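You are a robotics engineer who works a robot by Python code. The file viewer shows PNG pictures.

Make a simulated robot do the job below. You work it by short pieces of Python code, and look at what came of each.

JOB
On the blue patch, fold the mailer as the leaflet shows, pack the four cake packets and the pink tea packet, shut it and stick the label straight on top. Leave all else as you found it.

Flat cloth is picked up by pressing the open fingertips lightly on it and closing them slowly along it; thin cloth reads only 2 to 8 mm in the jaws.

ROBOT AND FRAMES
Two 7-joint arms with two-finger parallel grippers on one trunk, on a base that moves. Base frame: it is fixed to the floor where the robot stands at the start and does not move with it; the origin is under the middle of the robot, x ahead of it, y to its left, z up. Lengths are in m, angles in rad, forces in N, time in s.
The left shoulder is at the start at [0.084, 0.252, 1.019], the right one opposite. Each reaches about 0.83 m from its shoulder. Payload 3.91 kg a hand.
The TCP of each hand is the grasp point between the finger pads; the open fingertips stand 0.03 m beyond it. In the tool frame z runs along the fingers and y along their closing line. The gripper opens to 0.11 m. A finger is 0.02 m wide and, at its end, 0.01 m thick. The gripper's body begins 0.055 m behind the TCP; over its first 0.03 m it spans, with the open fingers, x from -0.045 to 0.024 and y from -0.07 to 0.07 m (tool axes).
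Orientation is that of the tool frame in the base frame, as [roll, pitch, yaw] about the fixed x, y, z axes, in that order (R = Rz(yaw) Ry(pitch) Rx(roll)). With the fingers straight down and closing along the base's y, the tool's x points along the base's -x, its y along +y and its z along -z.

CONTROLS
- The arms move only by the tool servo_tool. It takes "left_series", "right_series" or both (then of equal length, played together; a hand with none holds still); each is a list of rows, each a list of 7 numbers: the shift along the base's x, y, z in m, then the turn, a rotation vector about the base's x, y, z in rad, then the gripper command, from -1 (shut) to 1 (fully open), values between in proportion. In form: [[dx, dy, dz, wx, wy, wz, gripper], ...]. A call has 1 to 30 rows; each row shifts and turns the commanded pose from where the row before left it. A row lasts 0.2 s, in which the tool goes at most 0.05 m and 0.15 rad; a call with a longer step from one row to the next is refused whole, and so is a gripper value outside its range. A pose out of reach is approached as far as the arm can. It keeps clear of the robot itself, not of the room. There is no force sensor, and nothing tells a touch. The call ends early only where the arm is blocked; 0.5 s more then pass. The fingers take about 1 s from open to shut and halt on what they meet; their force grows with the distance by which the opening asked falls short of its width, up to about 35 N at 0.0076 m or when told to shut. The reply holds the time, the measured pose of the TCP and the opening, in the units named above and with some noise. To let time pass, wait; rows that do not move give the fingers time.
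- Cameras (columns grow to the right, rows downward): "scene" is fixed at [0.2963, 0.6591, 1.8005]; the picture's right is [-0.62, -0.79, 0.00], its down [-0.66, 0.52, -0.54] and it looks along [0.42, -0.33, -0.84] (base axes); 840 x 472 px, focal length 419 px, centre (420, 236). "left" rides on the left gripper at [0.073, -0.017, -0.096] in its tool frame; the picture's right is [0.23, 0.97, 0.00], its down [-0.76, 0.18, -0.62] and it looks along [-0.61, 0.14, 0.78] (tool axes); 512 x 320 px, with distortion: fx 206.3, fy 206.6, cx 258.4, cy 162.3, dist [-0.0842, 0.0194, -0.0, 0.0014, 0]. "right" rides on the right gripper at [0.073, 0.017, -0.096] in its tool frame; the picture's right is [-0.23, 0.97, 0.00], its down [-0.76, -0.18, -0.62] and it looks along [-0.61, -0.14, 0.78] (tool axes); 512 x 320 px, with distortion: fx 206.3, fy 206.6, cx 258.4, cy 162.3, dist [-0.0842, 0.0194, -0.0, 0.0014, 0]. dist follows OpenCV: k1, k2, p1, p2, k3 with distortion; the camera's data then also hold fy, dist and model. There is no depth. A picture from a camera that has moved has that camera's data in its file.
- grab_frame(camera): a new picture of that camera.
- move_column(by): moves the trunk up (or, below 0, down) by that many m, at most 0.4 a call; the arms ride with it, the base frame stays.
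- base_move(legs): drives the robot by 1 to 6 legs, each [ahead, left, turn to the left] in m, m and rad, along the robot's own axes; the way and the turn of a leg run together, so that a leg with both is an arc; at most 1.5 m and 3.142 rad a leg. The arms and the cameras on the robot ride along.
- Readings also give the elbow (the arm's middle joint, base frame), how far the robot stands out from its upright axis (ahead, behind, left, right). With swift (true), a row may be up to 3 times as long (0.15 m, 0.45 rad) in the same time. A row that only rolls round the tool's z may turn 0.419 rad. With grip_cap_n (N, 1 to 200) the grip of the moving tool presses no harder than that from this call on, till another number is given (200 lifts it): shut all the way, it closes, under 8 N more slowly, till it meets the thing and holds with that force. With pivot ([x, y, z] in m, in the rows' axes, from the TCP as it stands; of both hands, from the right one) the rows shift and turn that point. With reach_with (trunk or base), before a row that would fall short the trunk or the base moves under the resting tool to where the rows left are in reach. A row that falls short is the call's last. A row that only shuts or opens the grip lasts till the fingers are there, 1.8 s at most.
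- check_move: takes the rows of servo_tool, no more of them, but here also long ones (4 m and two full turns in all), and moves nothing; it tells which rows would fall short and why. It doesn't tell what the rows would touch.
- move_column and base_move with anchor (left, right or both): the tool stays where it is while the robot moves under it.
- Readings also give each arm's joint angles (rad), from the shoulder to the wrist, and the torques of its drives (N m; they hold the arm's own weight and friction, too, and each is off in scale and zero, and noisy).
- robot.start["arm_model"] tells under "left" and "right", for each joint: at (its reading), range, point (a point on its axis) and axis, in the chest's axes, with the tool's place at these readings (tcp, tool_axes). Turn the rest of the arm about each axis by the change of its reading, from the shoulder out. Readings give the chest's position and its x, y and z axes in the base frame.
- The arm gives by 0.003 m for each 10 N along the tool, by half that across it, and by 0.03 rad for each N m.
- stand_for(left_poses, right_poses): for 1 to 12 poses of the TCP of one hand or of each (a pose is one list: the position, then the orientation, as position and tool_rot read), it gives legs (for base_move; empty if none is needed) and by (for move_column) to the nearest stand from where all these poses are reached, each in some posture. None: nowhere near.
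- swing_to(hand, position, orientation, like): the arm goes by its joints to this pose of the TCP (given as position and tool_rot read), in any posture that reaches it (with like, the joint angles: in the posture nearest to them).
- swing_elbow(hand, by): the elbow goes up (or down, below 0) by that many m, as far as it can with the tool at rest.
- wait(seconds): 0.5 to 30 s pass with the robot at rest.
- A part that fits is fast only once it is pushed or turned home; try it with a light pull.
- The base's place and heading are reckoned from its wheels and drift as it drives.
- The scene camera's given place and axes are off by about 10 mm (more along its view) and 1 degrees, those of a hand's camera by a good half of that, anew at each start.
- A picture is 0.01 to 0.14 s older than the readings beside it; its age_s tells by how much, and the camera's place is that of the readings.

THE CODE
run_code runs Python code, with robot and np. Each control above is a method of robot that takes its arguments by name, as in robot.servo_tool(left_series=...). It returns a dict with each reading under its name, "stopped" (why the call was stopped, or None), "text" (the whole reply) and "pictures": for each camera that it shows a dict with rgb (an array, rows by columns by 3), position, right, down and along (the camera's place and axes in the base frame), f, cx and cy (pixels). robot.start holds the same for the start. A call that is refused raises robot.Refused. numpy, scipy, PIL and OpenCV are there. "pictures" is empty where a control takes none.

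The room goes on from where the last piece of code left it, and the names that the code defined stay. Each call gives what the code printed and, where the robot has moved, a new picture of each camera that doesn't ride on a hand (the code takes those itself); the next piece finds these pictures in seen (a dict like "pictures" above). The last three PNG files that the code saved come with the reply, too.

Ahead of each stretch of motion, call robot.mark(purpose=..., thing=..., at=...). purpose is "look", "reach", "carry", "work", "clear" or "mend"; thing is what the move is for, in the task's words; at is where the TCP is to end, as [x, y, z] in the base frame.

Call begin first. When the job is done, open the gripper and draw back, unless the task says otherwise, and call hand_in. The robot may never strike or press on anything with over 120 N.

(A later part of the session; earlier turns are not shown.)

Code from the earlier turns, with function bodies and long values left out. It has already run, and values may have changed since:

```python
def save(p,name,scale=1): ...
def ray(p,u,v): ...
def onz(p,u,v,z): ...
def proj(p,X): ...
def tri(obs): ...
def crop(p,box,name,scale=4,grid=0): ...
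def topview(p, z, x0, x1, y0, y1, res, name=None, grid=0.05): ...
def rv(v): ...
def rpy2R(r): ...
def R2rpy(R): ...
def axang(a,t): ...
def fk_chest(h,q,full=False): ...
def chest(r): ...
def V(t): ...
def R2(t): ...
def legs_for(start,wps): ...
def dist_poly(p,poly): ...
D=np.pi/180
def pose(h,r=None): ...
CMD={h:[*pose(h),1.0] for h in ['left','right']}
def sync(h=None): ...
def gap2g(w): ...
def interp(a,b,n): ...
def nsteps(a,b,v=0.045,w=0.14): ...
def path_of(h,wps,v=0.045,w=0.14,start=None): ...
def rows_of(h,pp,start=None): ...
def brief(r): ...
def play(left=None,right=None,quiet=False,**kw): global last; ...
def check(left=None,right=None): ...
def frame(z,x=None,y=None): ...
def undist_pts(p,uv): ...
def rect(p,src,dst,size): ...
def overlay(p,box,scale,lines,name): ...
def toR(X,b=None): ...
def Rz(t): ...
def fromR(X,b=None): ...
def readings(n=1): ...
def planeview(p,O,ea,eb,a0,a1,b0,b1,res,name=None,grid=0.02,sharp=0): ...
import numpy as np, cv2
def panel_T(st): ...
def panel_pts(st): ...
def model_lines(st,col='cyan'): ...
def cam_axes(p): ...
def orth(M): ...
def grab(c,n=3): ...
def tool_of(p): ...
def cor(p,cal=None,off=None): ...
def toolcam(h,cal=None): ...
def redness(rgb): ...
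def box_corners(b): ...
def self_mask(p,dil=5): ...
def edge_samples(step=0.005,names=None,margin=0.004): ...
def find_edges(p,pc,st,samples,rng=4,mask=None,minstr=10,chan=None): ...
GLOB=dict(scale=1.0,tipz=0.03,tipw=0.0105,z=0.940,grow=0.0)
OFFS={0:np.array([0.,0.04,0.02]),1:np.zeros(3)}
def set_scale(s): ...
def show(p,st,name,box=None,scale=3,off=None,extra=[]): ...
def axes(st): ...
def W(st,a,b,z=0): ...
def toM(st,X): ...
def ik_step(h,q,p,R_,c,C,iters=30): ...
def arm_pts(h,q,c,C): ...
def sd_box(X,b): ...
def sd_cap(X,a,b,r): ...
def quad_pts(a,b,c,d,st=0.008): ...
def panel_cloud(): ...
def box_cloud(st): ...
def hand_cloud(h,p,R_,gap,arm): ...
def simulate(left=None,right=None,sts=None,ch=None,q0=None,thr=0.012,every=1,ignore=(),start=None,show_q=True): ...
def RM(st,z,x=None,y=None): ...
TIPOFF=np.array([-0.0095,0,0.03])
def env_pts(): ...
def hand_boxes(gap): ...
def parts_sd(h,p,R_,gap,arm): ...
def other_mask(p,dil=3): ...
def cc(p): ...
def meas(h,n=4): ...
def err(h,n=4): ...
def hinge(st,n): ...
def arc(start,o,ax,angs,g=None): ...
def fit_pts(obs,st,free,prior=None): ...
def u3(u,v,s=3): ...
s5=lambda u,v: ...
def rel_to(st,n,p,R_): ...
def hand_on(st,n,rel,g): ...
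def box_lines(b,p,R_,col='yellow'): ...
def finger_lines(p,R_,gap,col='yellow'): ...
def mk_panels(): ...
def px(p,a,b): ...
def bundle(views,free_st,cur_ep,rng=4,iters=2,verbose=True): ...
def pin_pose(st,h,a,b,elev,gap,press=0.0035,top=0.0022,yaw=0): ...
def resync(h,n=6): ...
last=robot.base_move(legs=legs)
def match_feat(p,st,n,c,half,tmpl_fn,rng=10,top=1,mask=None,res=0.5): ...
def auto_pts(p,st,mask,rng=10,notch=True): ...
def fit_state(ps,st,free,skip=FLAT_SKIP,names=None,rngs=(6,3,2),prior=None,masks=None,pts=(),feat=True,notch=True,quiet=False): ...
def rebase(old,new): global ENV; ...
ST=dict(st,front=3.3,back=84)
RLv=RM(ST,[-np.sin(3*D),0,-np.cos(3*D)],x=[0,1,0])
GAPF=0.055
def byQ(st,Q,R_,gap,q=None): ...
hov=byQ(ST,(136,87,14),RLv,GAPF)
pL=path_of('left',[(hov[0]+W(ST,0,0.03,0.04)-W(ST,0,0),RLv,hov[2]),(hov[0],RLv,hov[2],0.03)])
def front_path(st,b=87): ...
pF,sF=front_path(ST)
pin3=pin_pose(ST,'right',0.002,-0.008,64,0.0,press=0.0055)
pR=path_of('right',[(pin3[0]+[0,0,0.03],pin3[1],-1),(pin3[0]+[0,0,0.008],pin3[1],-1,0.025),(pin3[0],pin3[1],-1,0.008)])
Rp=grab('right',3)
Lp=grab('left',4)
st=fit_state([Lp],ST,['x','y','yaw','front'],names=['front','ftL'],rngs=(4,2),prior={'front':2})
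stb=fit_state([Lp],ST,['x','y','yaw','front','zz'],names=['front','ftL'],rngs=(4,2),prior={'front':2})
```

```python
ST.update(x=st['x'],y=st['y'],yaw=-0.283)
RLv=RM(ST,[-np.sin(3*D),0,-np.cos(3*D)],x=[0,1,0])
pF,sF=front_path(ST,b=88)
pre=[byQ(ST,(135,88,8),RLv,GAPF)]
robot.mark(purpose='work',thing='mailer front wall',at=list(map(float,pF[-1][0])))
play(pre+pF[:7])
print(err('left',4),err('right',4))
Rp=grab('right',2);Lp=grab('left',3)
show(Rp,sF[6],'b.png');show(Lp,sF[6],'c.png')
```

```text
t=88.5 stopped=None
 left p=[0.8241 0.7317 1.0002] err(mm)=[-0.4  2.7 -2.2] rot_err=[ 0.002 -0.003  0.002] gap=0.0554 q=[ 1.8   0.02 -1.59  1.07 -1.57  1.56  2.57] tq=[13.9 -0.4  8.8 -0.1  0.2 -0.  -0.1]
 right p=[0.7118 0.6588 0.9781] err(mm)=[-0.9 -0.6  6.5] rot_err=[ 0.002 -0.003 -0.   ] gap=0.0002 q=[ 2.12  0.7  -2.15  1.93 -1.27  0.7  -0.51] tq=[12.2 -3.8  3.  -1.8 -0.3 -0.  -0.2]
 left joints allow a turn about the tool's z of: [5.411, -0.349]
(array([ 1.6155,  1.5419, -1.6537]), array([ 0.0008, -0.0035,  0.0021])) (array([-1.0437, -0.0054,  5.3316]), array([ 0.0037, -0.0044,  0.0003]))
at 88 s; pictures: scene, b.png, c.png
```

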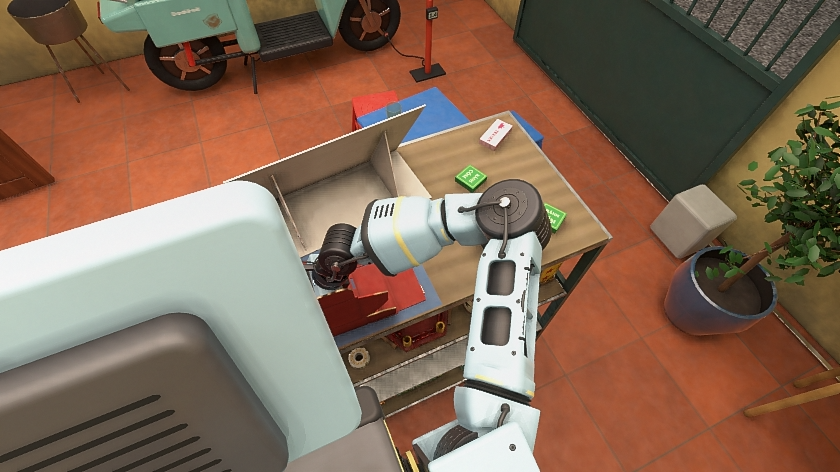

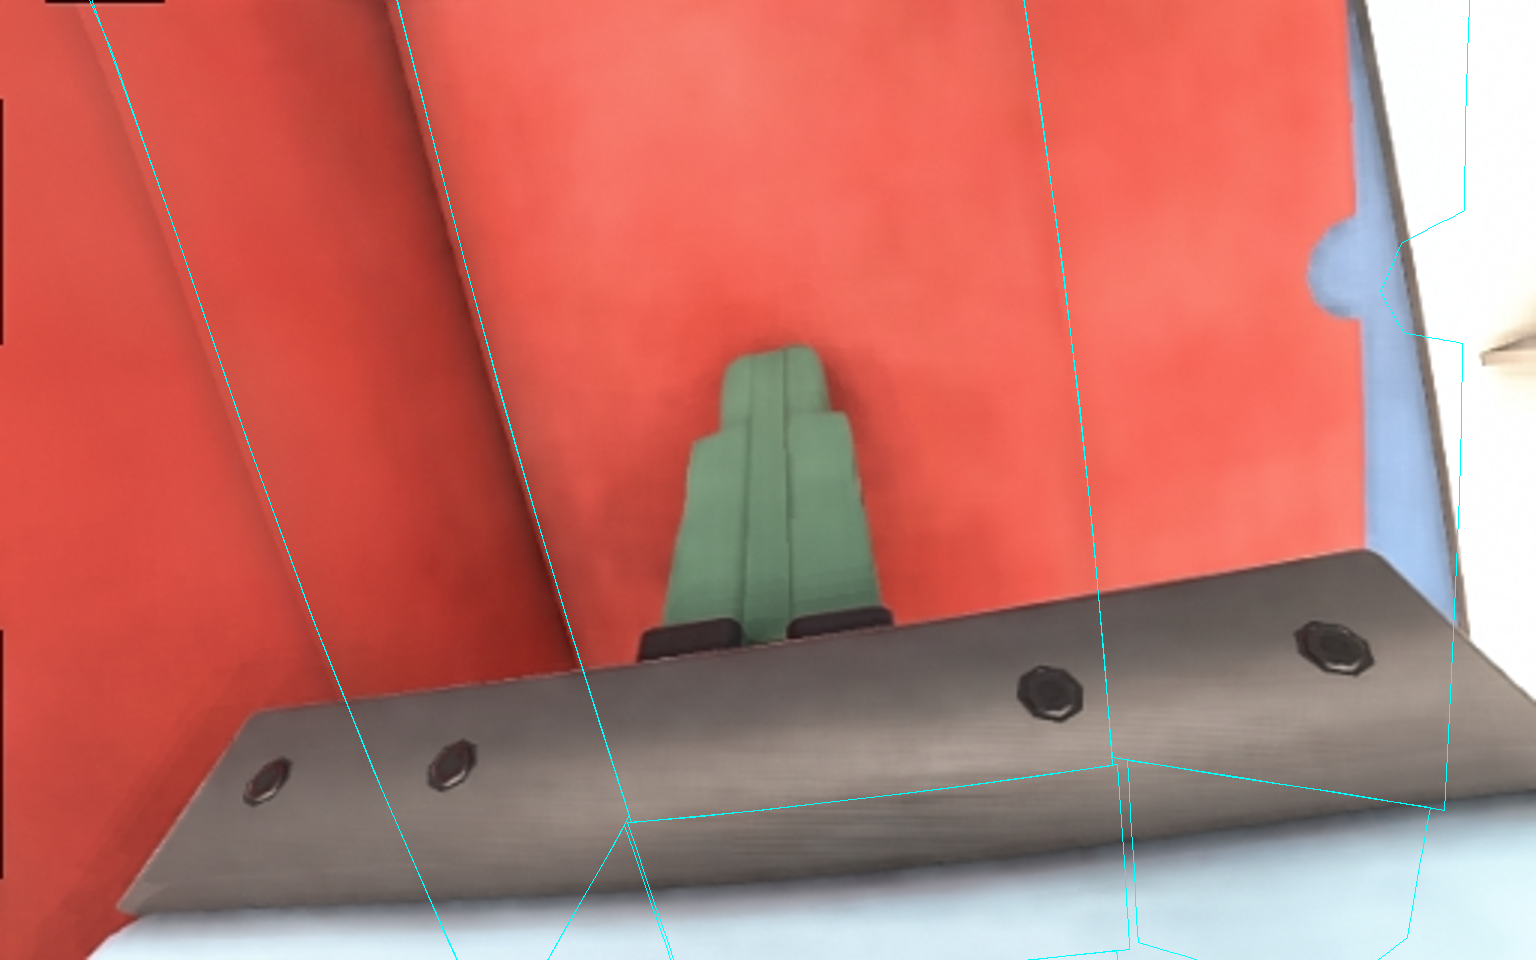

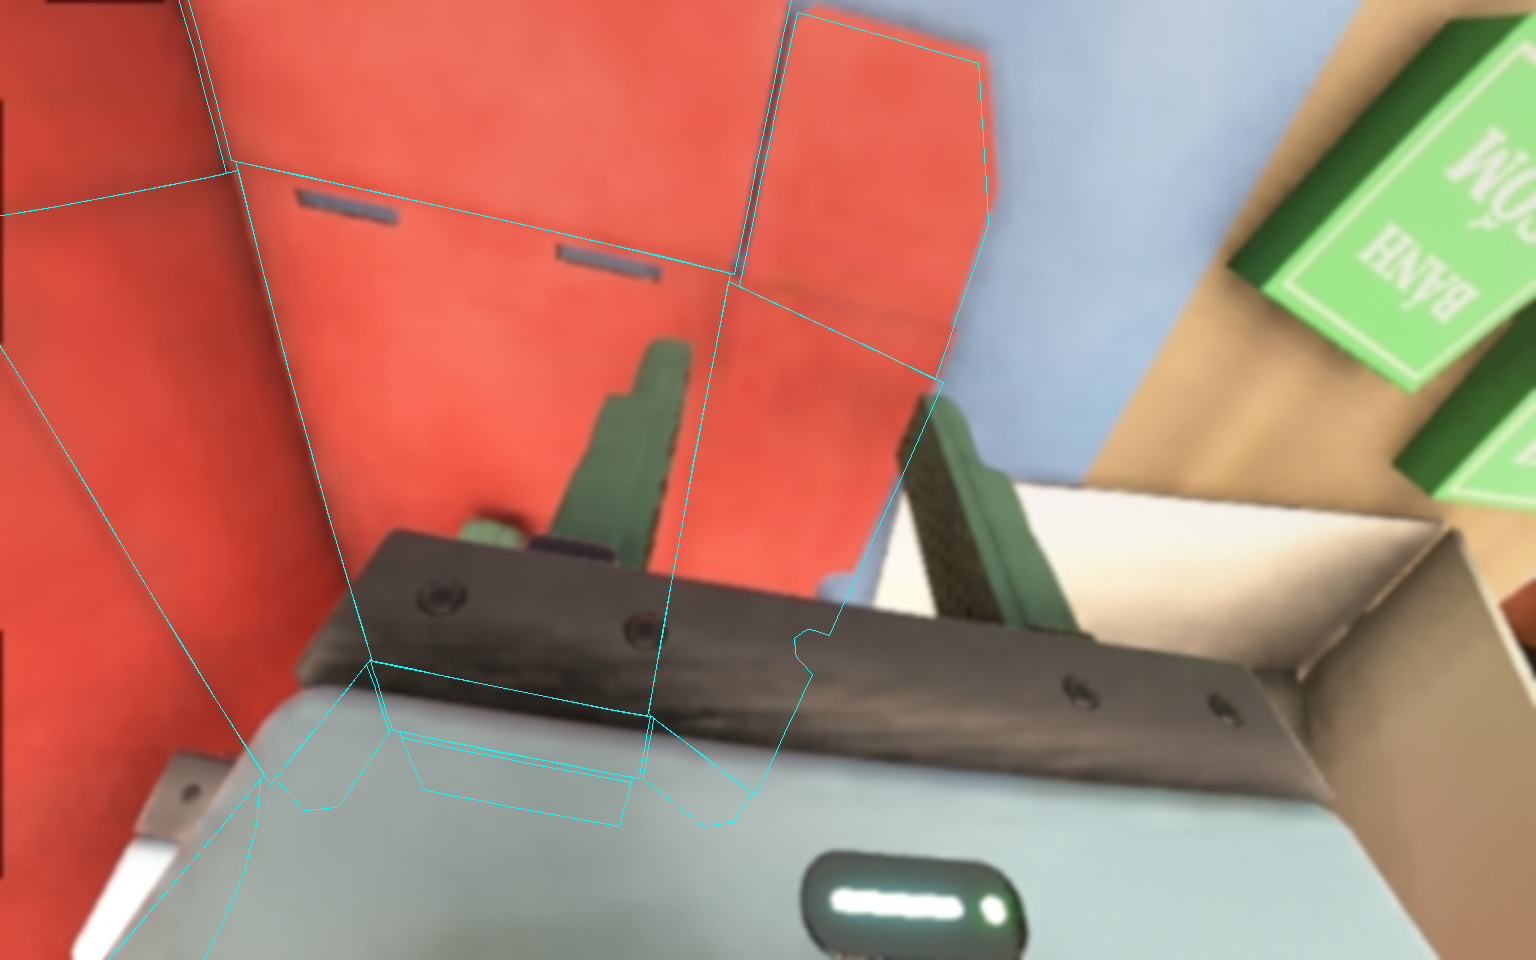

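```python
st2=fit_state([Lp],dict(ST,front=3),['x','y','yaw','front'],names=['front','ftL'],rngs=(4,2),prior={'front':3})
st3=fit_state([Lp],dict(ST,front=3),['x','y','yaw','front','zz'],names=['front','ftL'],rngs=(4,2),prior={'front':3})
st4=fit_state([Rp],dict(ST,front=3),['x','y','yaw','front'],names=['front'],rngs=(6,2),prior={'front':3})
for s in (st2,st3,st4):
    T=panel_T(dict(s,z=s['zz']))['front'];E=T[0]@np.array([0.1303*GLOB['scale']+GLOB['grow'],0.087,0])+T[1]
    print(toM(ST,E)*1000)
pq,Rq_=tool_of(Lp);print(toM(ST,pq+Rq_@np.array([0,0.0277,0.0295]))*1000)
show(Lp,st3,'c.png');show(Rp,st3,'b.png')
print(last['chest position'],last['chest axes'])
```

```text
fit [(25, 0.14)] pts [-0.2  0.   0.4 -0.2] 
   x=0.7139±0.0005, y=0.6708±0.0004, yaw=-0.2750±0.0044, front=3.5±1.7
  centre in F0 [  0.1 142.3   0. ] yaw -1.75
fit [(31, 0.16)] pts [ 0.   0.2  0.  -0.3] 
   x=0.7142±0.0005, y=0.6709±0.0004, yaw=-0.2762±0.0045, front=1.9±2.2, zz=0.9445±0.0009
  centre in F0 [  0.4 142.4   0.7] yaw -1.82
fit [(10, 0.88)] pts [-0.4  0. ] 
   x=0.7130±0.0026, y=0.6780±0.0028, yaw=-0.3131±0.0230, front=2.9±3.0
  centre in F0 [ -2.5 149.    0. ] yaw -3.94
[127.6823  89.2418   4.8831]
[128.1517  89.2595   3.8238]
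[128.1365  90.9633   4.1974]
[117.1821  90.039   26.1196]
[0.3223, 0.8733, 1.2284] [[0.936, -0.2228, -0.2725], [0.2316, 0.9728, 0.0001], [0.265, -0.0632, 0.9622]]
at 88 s; pictures: c.png, b.png
```

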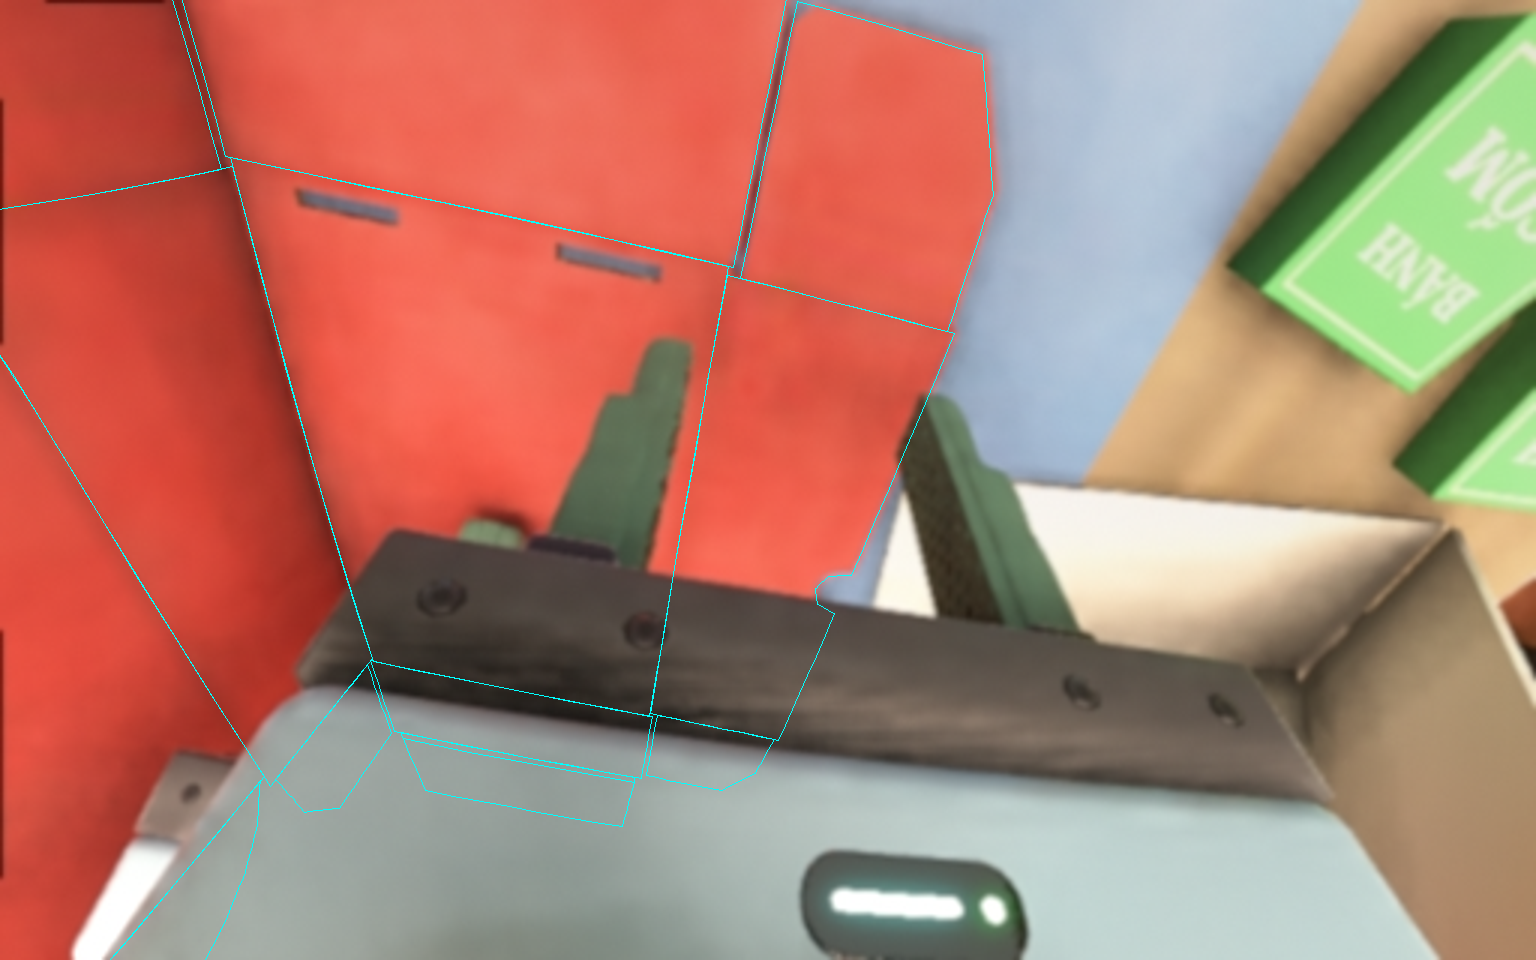

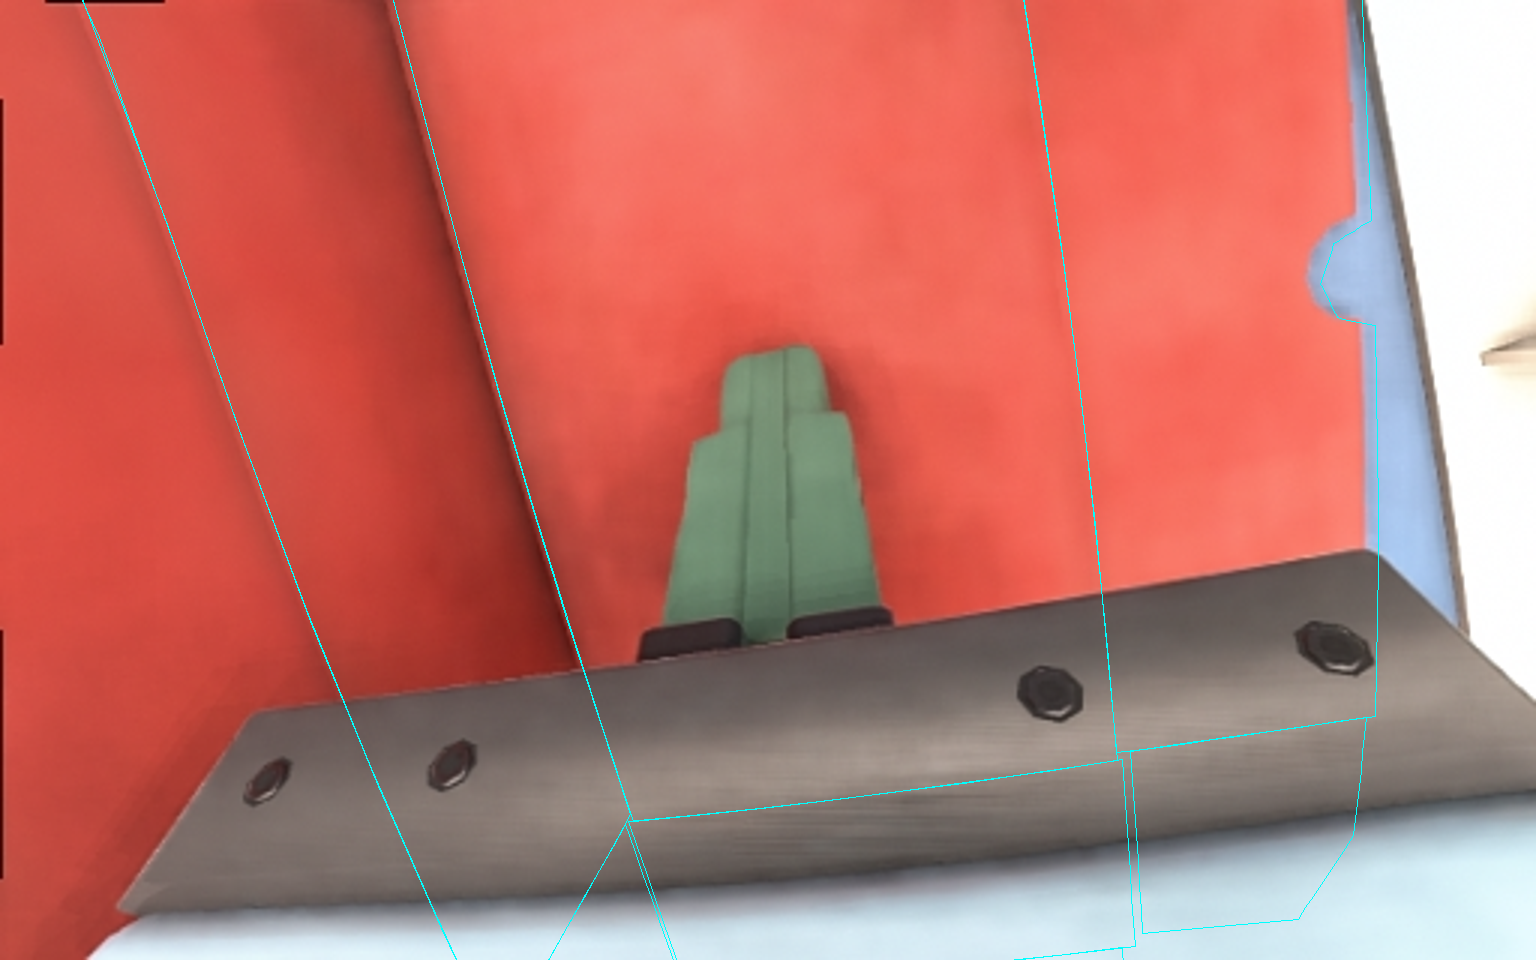

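```python
ST.update(x=0.7141,y=0.6708,yaw=-0.2765,front=2.5)
RLv=RM(ST,[-np.sin(3*D),0,-np.cos(3*D)],x=[0,1,0])
def Qnow(h,gap,n=6,st=None,q=None):
    p,R_=meas(h,n);return np.round(toM(st or ST,p+R_@np.array([0,gap/2,0.0295] if q is None else q))*1000,1)
pp=[byQ(ST,Q,RLv,GAPF) for Q in [(130,88,18),(134,88,7),(134,88,0.5)]]
robot.mark(purpose='mend',thing='mailer front wall',at=list(map(float,pp[-1][0])))
play(pp);print(Qnow('left',0.0554))
pp=[byQ(ST,Q,RLv,GAPF) for Q in [(127,88,0.8),(121.5,88,1.2)]]
play(pp);print(Qnow('left',0.0554))
Lp=grab('left',3)
st3=fit_state([Lp],dict(ST,front=3),['x','y','yaw','front','zz'],names=['front','ftL'],rngs=(4,2),prior={'front':3})
show(Lp,st3,'c.png',box=(150,20,370,200),scale=6)
```

```text
t=89.4 stopped=None
 left p=[0.8435 0.7272 0.9765] err(mm)=[1.4 1.2 1.3] rot_err=[-0.    -0.005  0.006] gap=0.0554 q=[ 1.76 -0.03 -1.61  0.92 -1.58  1.52  2.49] tq=[12.1 -0.1  6.1  1.   0.1 -0.2 -0. ]
 right p=[0.7116 0.6591 0.9785] err(mm)=[-1.1 -0.3  6.9] rot_err=[ 0.    -0.004 -0.001] gap=0.0002 q=[ 2.12  0.7  -2.15  1.93 -1.27  0.7  -0.5 ] tq=[11.6 -5.   3.2 -1.8 -0.2 -0.2 -0.2]
 left joints allow a turn about the tool's z of: [5.411, -0.524]
[137.3  89.    1.7]
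t=90.1 stopped=None
 left p=[0.8333 0.73   0.9759] err(mm)=[3.2 0.6 0. ] rot_err=[-0.001 -0.011  0.008] gap=0.0560 q=[ 1.76  0.   -1.61  1.01 -1.59  1.51  2.55] tq=[11.5 -1.6  6.7  2.4  1.7  0.6 -0. ]
 right p=[0.7113 0.6592 0.9785] err(mm)=[-1.4 -0.2  6.9] rot_err=[ 0.003 -0.001  0.001] gap=0.0002 q=[ 2.12  0.7  -2.15  1.93 -1.27  0.71 -0.51] tq=[12.  -3.6  2.9 -3.  -0.5 -0.2 -0.2]
 left joints allow a turn about the tool's z of: [5.411, -0.349]
[126.8  89.    2.1]
fit [(23, 0.14)] pts [-0.  -0.1  0.  -0.1] 
   x=0.7132±0.0005, y=0.6699±0.0004, yaw=-0.2714±0.0042, front=1.6±2.1, zz=0.9447±0.0007
  centre in F0 [ -0.3 141.2   0.9] yaw -1.55
at 90 s; pictures: scene, c.png
```

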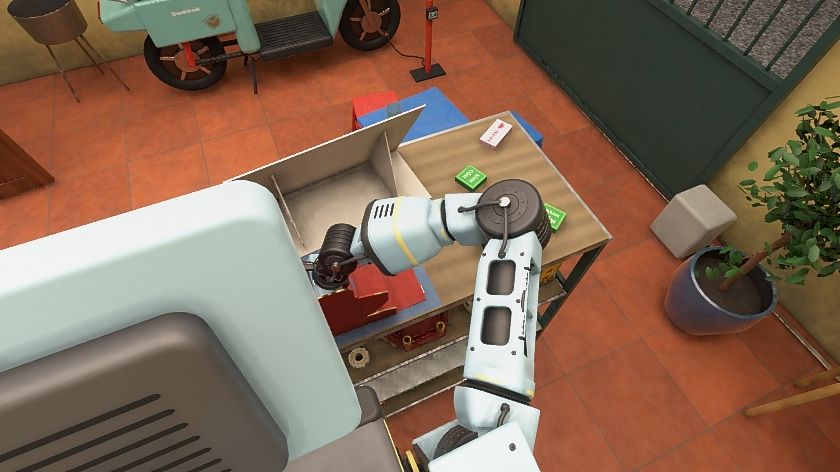

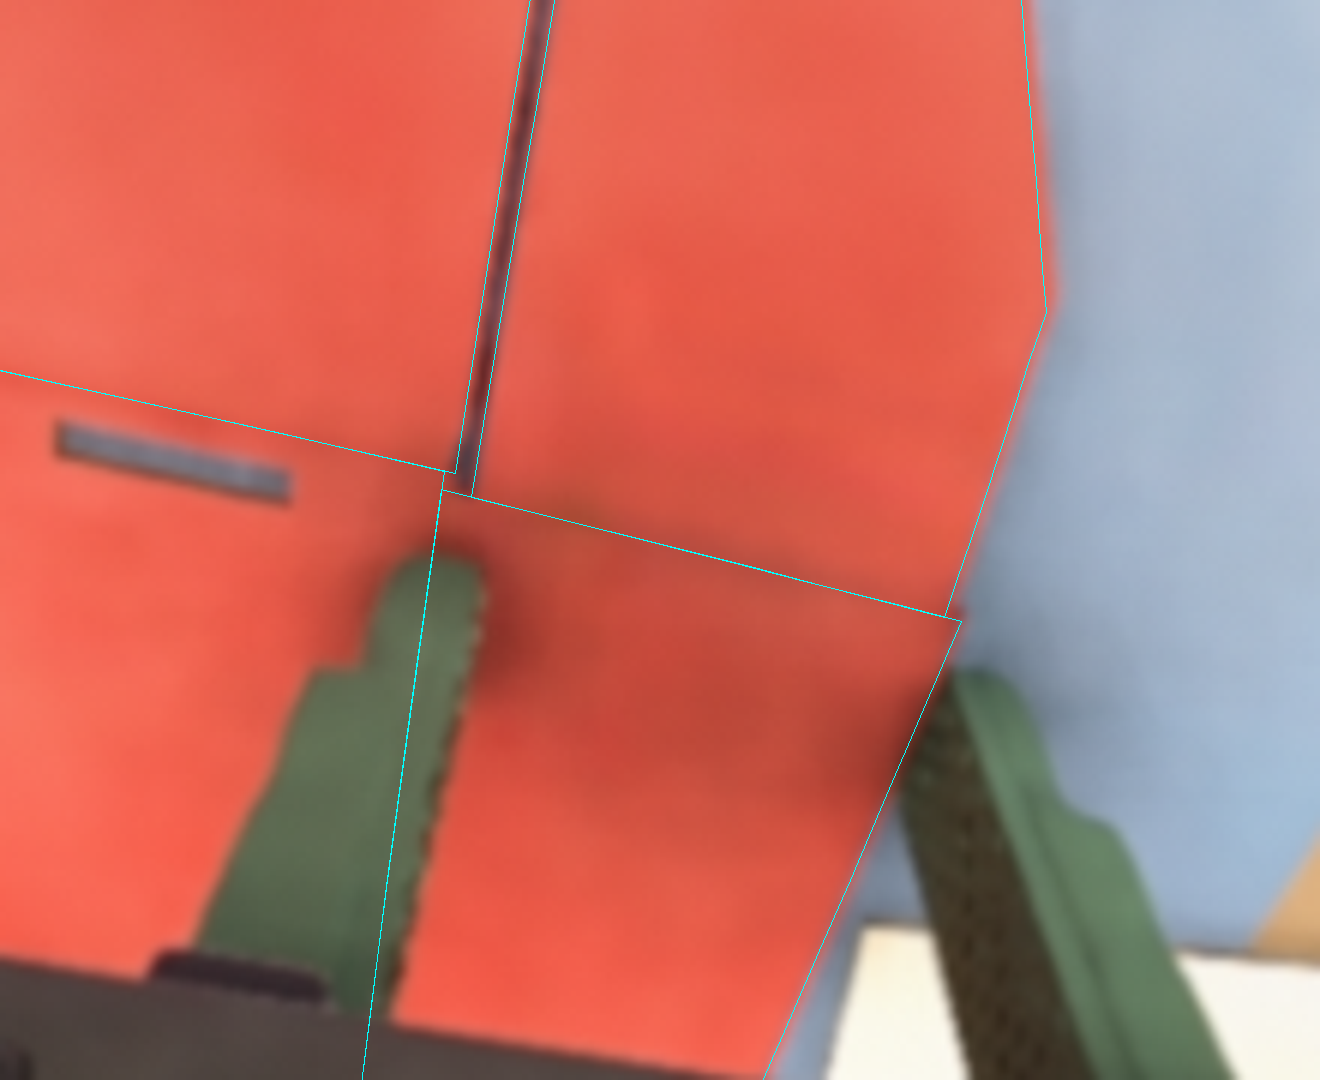

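```python
def fq(th,dl,d0=2.0): return byQ(ST,(65.6+62.5*np.cos(th*D)-dl,88,1.1+62.5*np.sin(th*D)-d0),RLv,GAPF)
robot.mark(purpose='work',thing='mailer front wall',at=list(map(float,pF[-1][0])))
pp=[fq(th,dl) for th,dl in [(5,7.5),(10,8),(16,8),(23,8),(30,8)]]
play(pp);print(Qnow('left',0.0554))
Lp=grab('left',3);Rp=grab('right',2)
show(Lp,dict(ST,front=30),'c.png');show(Rp,dict(ST,front=30),'b.png')
```

```text
t=92.2 stopped=None
 left p=[0.8203 0.7334 1.0019] err(mm)=[-0.4  1.4 -3.1] rot_err=[ 0.002 -0.004  0.005] gap=0.0556 q=[ 1.8   0.04 -1.59  1.1  -1.57  1.56  2.6 ] tq=[14.4 -0.2  9.1  0.4  0.2  0.1 -0. ]
 right p=[0.7117 0.6583 0.979 ] err(mm)=[-1.  -1.1  7.4] rot_err=[ 0.002 -0.003 -0.   ] gap=0.0002 q=[ 2.12  0.7  -2.15  1.93 -1.27  0.7  -0.51] tq=[12.2 -3.7  3.1 -2.7 -0.5 -0.2 -0.2]
 left joints allow a turn about the tool's z of: [5.585, -0.349]
[112.6  89.2  26.7]
at 92 s; pictures: scene, c.png, b.png
```

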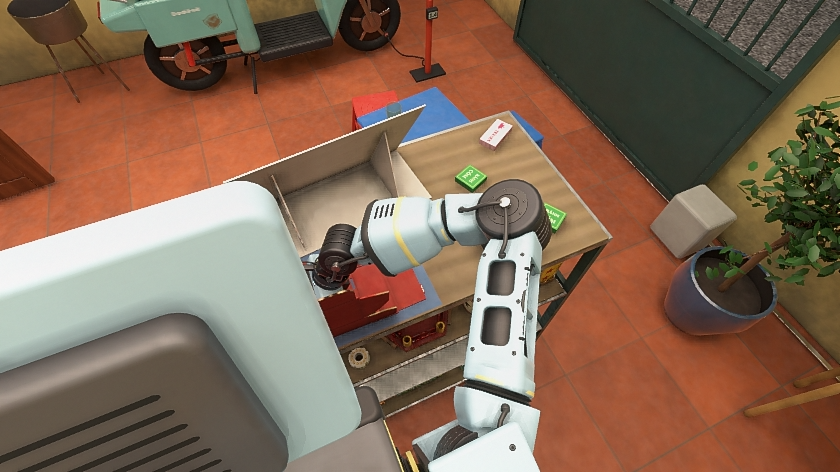

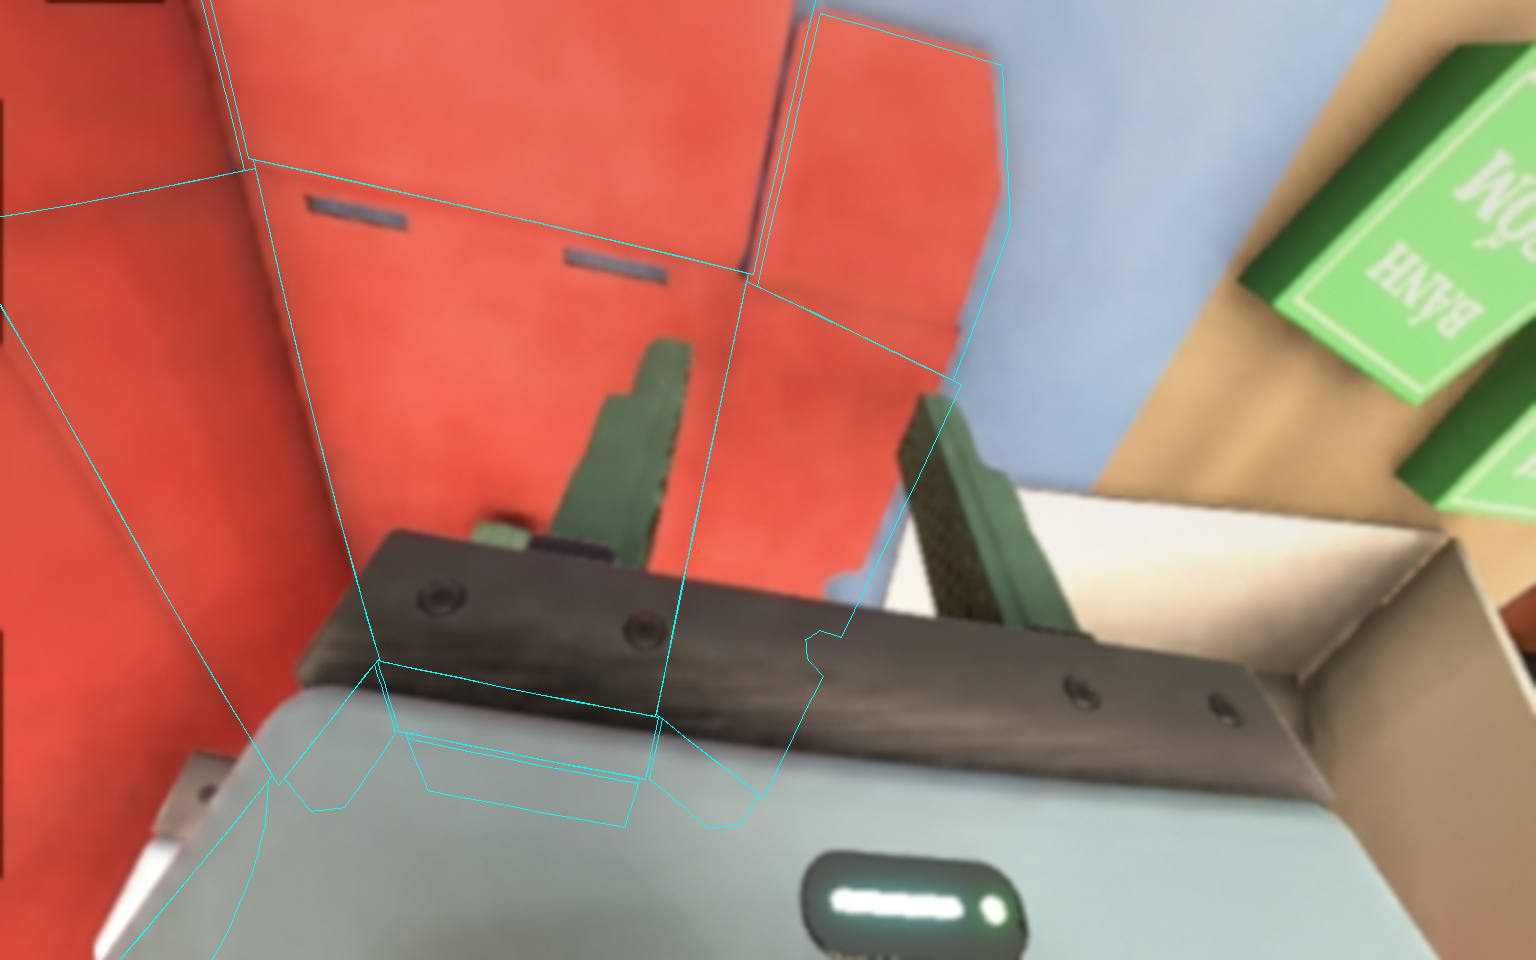

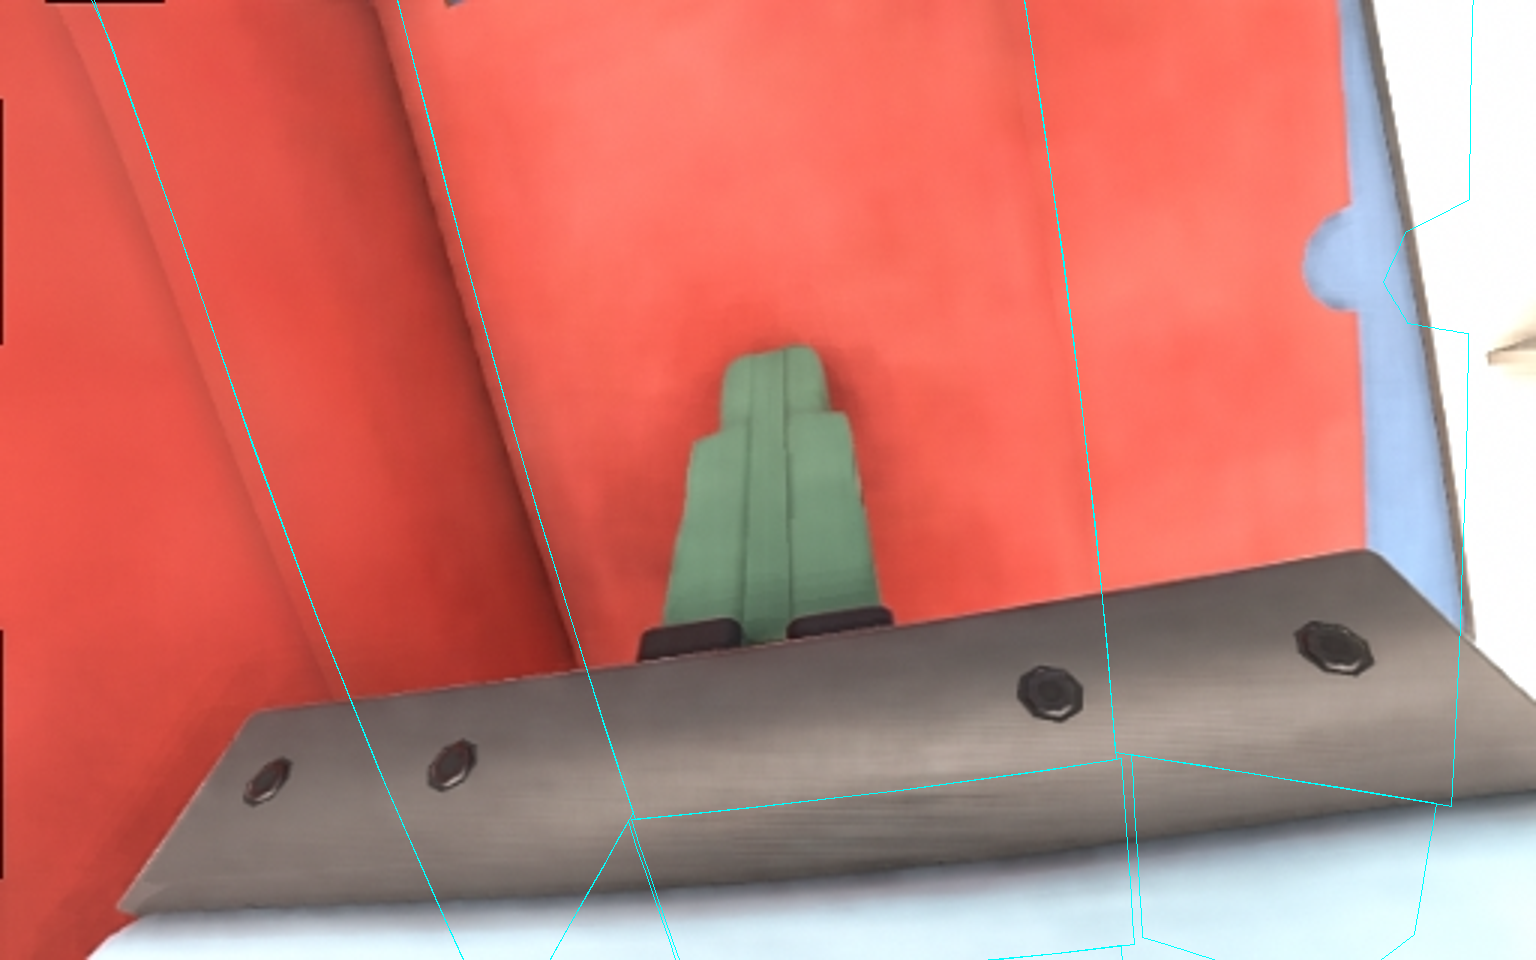

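```python
st=fit_state([Lp],dict(ST,front=2,yaw=ST['yaw']+0.025),['x','y','yaw','front','zz'],names=['front','ftL'],rngs=(4,2),prior={'front':3})
GLOB['z']=0.9442;ST=dict(st,zz=GLOB['z'],front=2);ENV=env_pts()
def tipped(st,ang,**kw):
    s=dict(st,**kw);o,ax=hinge(st,'back');o=o-[0,0,0.001];Rr=rv(-ax*ang*D);c=o+Rr@(np.array([st['x'],st['y'],st['zz']])-o)
    s.update(x=c[0],y=c[1],zz=c[2],pitch=-ang*D);return s
RF=RM(ST,[0,-1,0],x=[1,0,0])
QF=[-0.01,-0.055,0.03]   # lower pad's tip corner on the crease side
fk0=byQ(ST,(103,176,21),RF,0.11,QF)
fk1=byQ(ST,(103,87,21),RF,0.11,QF)
pL=path_of('left',[(W(ST,0.09,0.15,0.095),RM(ST,[0,-0.5,-0.85],x=[0.7,0.7,0]),gap2g(0.08)),(fk0[0]+[0,0,0.015],RF,1),(fk0[0],RF,1)])
Rpin=CMD['right'][1]
tipR=lambda a,b,z:W(ST,a/1000,b/1000,z/1000)-Rpin@TIPOFF
pR=path_of('right',[(tipR(0,-8,25),None,-1,0.03),(tipR(-8,-10,105),None,-1,0.04),(tipR(-60,-10,100),None,-1,0.013)])
n=len(pR);print(len(pL),n)
sts=[ST]*(n-4)+[tipped(ST,a,back=84-b) for a,b in [(0,3),(2,5),(6,5),(10,5)]]
simulate(pL,pR,sts,thr=0.01)
pL2=path_of('left',[(fk1[0],RF,1,0.03)],start=pL[-1])
simulate(pL2,[pR[-1]],sts[-1],thr=0.01)
print(check(pL+pL2,pR))
```

```text
fit [(30, 0.21)] pts [ 0.   0.2  0.  -0.3] 
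   x=0.7124±0.0005, y=0.6706±0.0004, yaw=-0.2592±0.0046, front=0.9±2.2, zz=0.9446±0.0009
  centre in F0 [ -1.3 141.7   0.8] yaw -0.85
18 9
   ('left', 'body', 'table') 6.0 mm @17
   ('left', 'fingers', 'ftL') 9.1 mm @14
   ('left', 'fingers', 'table') 4.0 mm @17
   ('right', 'body', 'lid') -5.5 mm @5
   ('right', 'body', 'tuck') -4.4 mm @5
left q end [ 1.08  0.46 -0.74  1.16 -0.79  1.21  0.05] margin [1.17 0.5  1.   0.98 1.29 0.5  0.49] elbow [-0.177  0.629  0.082]
right q end [ 2.36  0.81 -2.09  2.19 -1.2   0.83 -0.34] margin [0.6  1.11 0.44 0.32 1.63 1.11 2.5 ] elbow [-0.181 -0.228  0.388]
   ('left', 'body', 'ftL') 5.4 mm @2
   ('left', 'body', 'table') 6.0 mm @0
   ('left', 'fingers', 'table') 4.0 mm @0
   ('right', 'body', 'lid') -0.1 mm @0
   ('right', 'body', 'tuck') 3.3 mm @0
left q end [ 1.11  0.32 -0.82  1.16 -0.85  1.06  0.08] margin [1.86 0.72 1.75 1.13 2.01 0.85 2.92] elbow [-0.16   0.584  0.077]
right q end [ 2.37  0.81 -2.1   2.19 -1.19  0.83 -0.35] margin [0.6  1.21 0.46 0.32 1.67 1.18 2.66] elbow [-0.181 -0.227  0.39 ]
every row is in reach
at 92 s; pictures: scene
```

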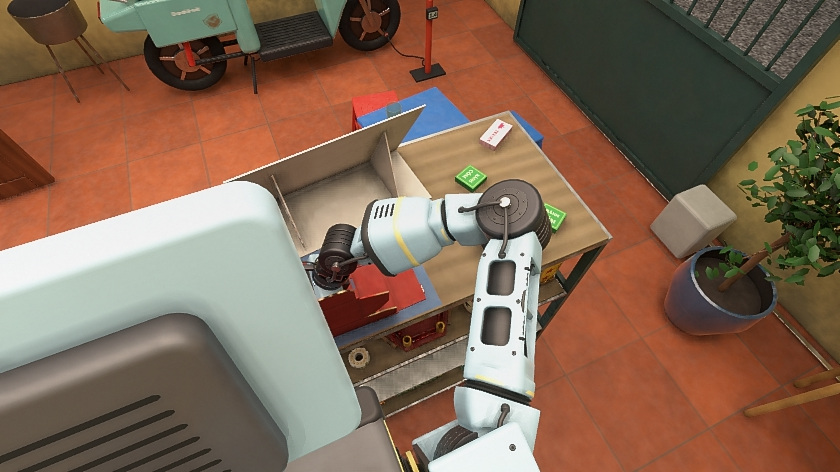

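```python
import inspect
import dis
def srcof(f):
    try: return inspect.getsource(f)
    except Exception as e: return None
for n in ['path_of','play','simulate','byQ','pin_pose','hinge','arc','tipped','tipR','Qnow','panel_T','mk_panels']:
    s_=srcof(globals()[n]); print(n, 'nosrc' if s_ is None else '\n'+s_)
print(fk0,fk1,QF,RF,Rpin,GAPF,TIPOFF)
Sq=grab('scene',3); Lq=grab('left',3); Rq=grab('right',3)
show(Sq,ST,'s.png',off=OFFS[0],scale=2)
show(Lq,ST,'l.png',scale=2)
show(Rq,ST,'r.png',scale=2)
```

```text
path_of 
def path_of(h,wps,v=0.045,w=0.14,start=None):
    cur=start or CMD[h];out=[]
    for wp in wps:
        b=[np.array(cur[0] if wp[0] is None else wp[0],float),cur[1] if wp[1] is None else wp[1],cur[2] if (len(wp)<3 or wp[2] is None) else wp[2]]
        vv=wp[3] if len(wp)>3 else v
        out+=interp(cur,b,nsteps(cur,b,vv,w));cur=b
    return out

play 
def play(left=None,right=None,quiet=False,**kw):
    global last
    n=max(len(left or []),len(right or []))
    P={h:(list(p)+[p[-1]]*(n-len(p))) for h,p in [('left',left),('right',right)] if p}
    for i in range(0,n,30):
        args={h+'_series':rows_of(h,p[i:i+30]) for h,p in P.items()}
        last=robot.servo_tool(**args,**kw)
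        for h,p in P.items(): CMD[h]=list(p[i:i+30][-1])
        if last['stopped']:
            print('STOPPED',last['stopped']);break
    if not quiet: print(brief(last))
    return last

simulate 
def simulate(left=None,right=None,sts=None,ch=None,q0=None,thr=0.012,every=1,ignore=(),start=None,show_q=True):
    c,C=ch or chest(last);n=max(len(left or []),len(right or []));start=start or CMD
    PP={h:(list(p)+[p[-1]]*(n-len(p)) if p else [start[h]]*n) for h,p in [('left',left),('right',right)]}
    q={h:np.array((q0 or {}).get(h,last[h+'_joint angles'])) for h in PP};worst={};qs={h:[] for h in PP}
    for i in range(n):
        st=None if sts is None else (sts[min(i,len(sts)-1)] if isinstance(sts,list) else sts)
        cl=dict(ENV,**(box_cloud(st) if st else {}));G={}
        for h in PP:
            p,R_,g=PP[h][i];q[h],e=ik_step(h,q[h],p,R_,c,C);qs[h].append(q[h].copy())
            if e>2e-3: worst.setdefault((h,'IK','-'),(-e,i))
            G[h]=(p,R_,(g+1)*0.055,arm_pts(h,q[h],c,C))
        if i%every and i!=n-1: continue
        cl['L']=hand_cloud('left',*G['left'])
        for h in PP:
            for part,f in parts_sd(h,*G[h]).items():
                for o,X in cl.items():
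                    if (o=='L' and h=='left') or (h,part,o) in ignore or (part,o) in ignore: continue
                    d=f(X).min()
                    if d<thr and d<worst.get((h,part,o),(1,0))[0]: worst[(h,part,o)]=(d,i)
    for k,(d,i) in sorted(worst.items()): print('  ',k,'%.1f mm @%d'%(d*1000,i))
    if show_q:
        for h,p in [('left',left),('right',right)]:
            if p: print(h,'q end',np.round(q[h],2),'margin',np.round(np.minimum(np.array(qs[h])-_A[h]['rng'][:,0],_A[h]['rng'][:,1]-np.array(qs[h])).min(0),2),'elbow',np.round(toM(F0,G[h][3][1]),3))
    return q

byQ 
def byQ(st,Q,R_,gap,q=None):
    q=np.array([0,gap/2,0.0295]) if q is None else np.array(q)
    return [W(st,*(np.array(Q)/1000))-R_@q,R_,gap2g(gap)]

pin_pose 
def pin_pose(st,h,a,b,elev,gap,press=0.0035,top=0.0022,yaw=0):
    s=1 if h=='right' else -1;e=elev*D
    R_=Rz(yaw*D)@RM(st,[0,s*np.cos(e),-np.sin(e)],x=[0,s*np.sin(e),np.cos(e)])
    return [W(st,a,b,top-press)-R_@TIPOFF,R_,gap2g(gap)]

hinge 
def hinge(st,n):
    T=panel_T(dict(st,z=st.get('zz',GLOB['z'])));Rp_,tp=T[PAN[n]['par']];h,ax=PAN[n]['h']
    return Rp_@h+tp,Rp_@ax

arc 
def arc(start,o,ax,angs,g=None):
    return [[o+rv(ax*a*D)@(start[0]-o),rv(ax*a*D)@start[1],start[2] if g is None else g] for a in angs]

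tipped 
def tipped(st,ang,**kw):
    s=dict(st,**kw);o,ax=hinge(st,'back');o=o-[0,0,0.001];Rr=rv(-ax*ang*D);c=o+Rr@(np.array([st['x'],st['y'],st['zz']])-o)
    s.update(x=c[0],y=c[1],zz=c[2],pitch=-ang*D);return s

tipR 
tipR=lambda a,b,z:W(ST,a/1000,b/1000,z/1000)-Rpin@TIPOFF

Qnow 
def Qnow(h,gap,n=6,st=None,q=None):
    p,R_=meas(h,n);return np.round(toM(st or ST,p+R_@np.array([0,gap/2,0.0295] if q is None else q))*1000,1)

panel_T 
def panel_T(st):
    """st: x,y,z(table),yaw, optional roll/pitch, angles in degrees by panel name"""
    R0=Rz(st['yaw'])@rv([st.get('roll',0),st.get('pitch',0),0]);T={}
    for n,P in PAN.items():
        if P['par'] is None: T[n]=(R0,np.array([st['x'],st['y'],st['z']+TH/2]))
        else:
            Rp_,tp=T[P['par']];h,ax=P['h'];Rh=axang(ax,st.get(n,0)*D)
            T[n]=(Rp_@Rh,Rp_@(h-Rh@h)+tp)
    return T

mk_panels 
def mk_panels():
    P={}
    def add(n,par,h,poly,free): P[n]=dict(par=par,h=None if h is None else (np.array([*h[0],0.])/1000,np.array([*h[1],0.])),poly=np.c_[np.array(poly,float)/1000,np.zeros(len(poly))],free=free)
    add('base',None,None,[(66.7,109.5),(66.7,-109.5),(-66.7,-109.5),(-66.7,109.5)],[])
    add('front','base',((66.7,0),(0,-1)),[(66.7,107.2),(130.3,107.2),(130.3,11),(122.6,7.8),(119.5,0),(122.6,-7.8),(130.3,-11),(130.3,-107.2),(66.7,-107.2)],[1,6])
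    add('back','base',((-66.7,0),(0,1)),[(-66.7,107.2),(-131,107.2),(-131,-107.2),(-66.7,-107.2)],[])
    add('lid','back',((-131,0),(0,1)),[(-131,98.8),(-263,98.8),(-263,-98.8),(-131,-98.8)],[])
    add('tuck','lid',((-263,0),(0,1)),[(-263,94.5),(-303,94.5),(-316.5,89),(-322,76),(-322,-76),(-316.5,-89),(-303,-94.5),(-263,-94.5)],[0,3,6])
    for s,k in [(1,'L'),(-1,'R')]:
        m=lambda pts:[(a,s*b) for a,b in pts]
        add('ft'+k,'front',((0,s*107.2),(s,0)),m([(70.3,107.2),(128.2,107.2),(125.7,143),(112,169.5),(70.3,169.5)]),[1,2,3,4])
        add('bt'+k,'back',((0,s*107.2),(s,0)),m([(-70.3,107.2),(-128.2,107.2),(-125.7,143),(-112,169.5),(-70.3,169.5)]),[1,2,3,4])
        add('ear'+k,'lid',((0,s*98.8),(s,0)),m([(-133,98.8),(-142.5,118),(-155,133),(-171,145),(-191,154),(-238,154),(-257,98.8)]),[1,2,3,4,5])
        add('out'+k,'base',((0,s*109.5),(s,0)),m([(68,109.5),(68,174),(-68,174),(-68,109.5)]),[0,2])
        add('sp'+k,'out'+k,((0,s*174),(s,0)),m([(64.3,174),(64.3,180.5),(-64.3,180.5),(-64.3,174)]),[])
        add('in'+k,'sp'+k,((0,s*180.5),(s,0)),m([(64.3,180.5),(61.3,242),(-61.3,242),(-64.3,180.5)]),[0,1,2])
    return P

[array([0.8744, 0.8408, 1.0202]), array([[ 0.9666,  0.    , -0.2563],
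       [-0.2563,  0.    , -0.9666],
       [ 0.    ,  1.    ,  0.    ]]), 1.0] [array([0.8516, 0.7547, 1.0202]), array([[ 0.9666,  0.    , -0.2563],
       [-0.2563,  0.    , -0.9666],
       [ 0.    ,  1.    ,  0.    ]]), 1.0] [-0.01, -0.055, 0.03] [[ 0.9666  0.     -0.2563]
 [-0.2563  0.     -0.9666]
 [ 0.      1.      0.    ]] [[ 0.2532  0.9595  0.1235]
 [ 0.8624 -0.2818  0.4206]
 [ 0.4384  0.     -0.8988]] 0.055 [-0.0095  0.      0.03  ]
at 92 s; pictures: s.png, l.png, r.png
```

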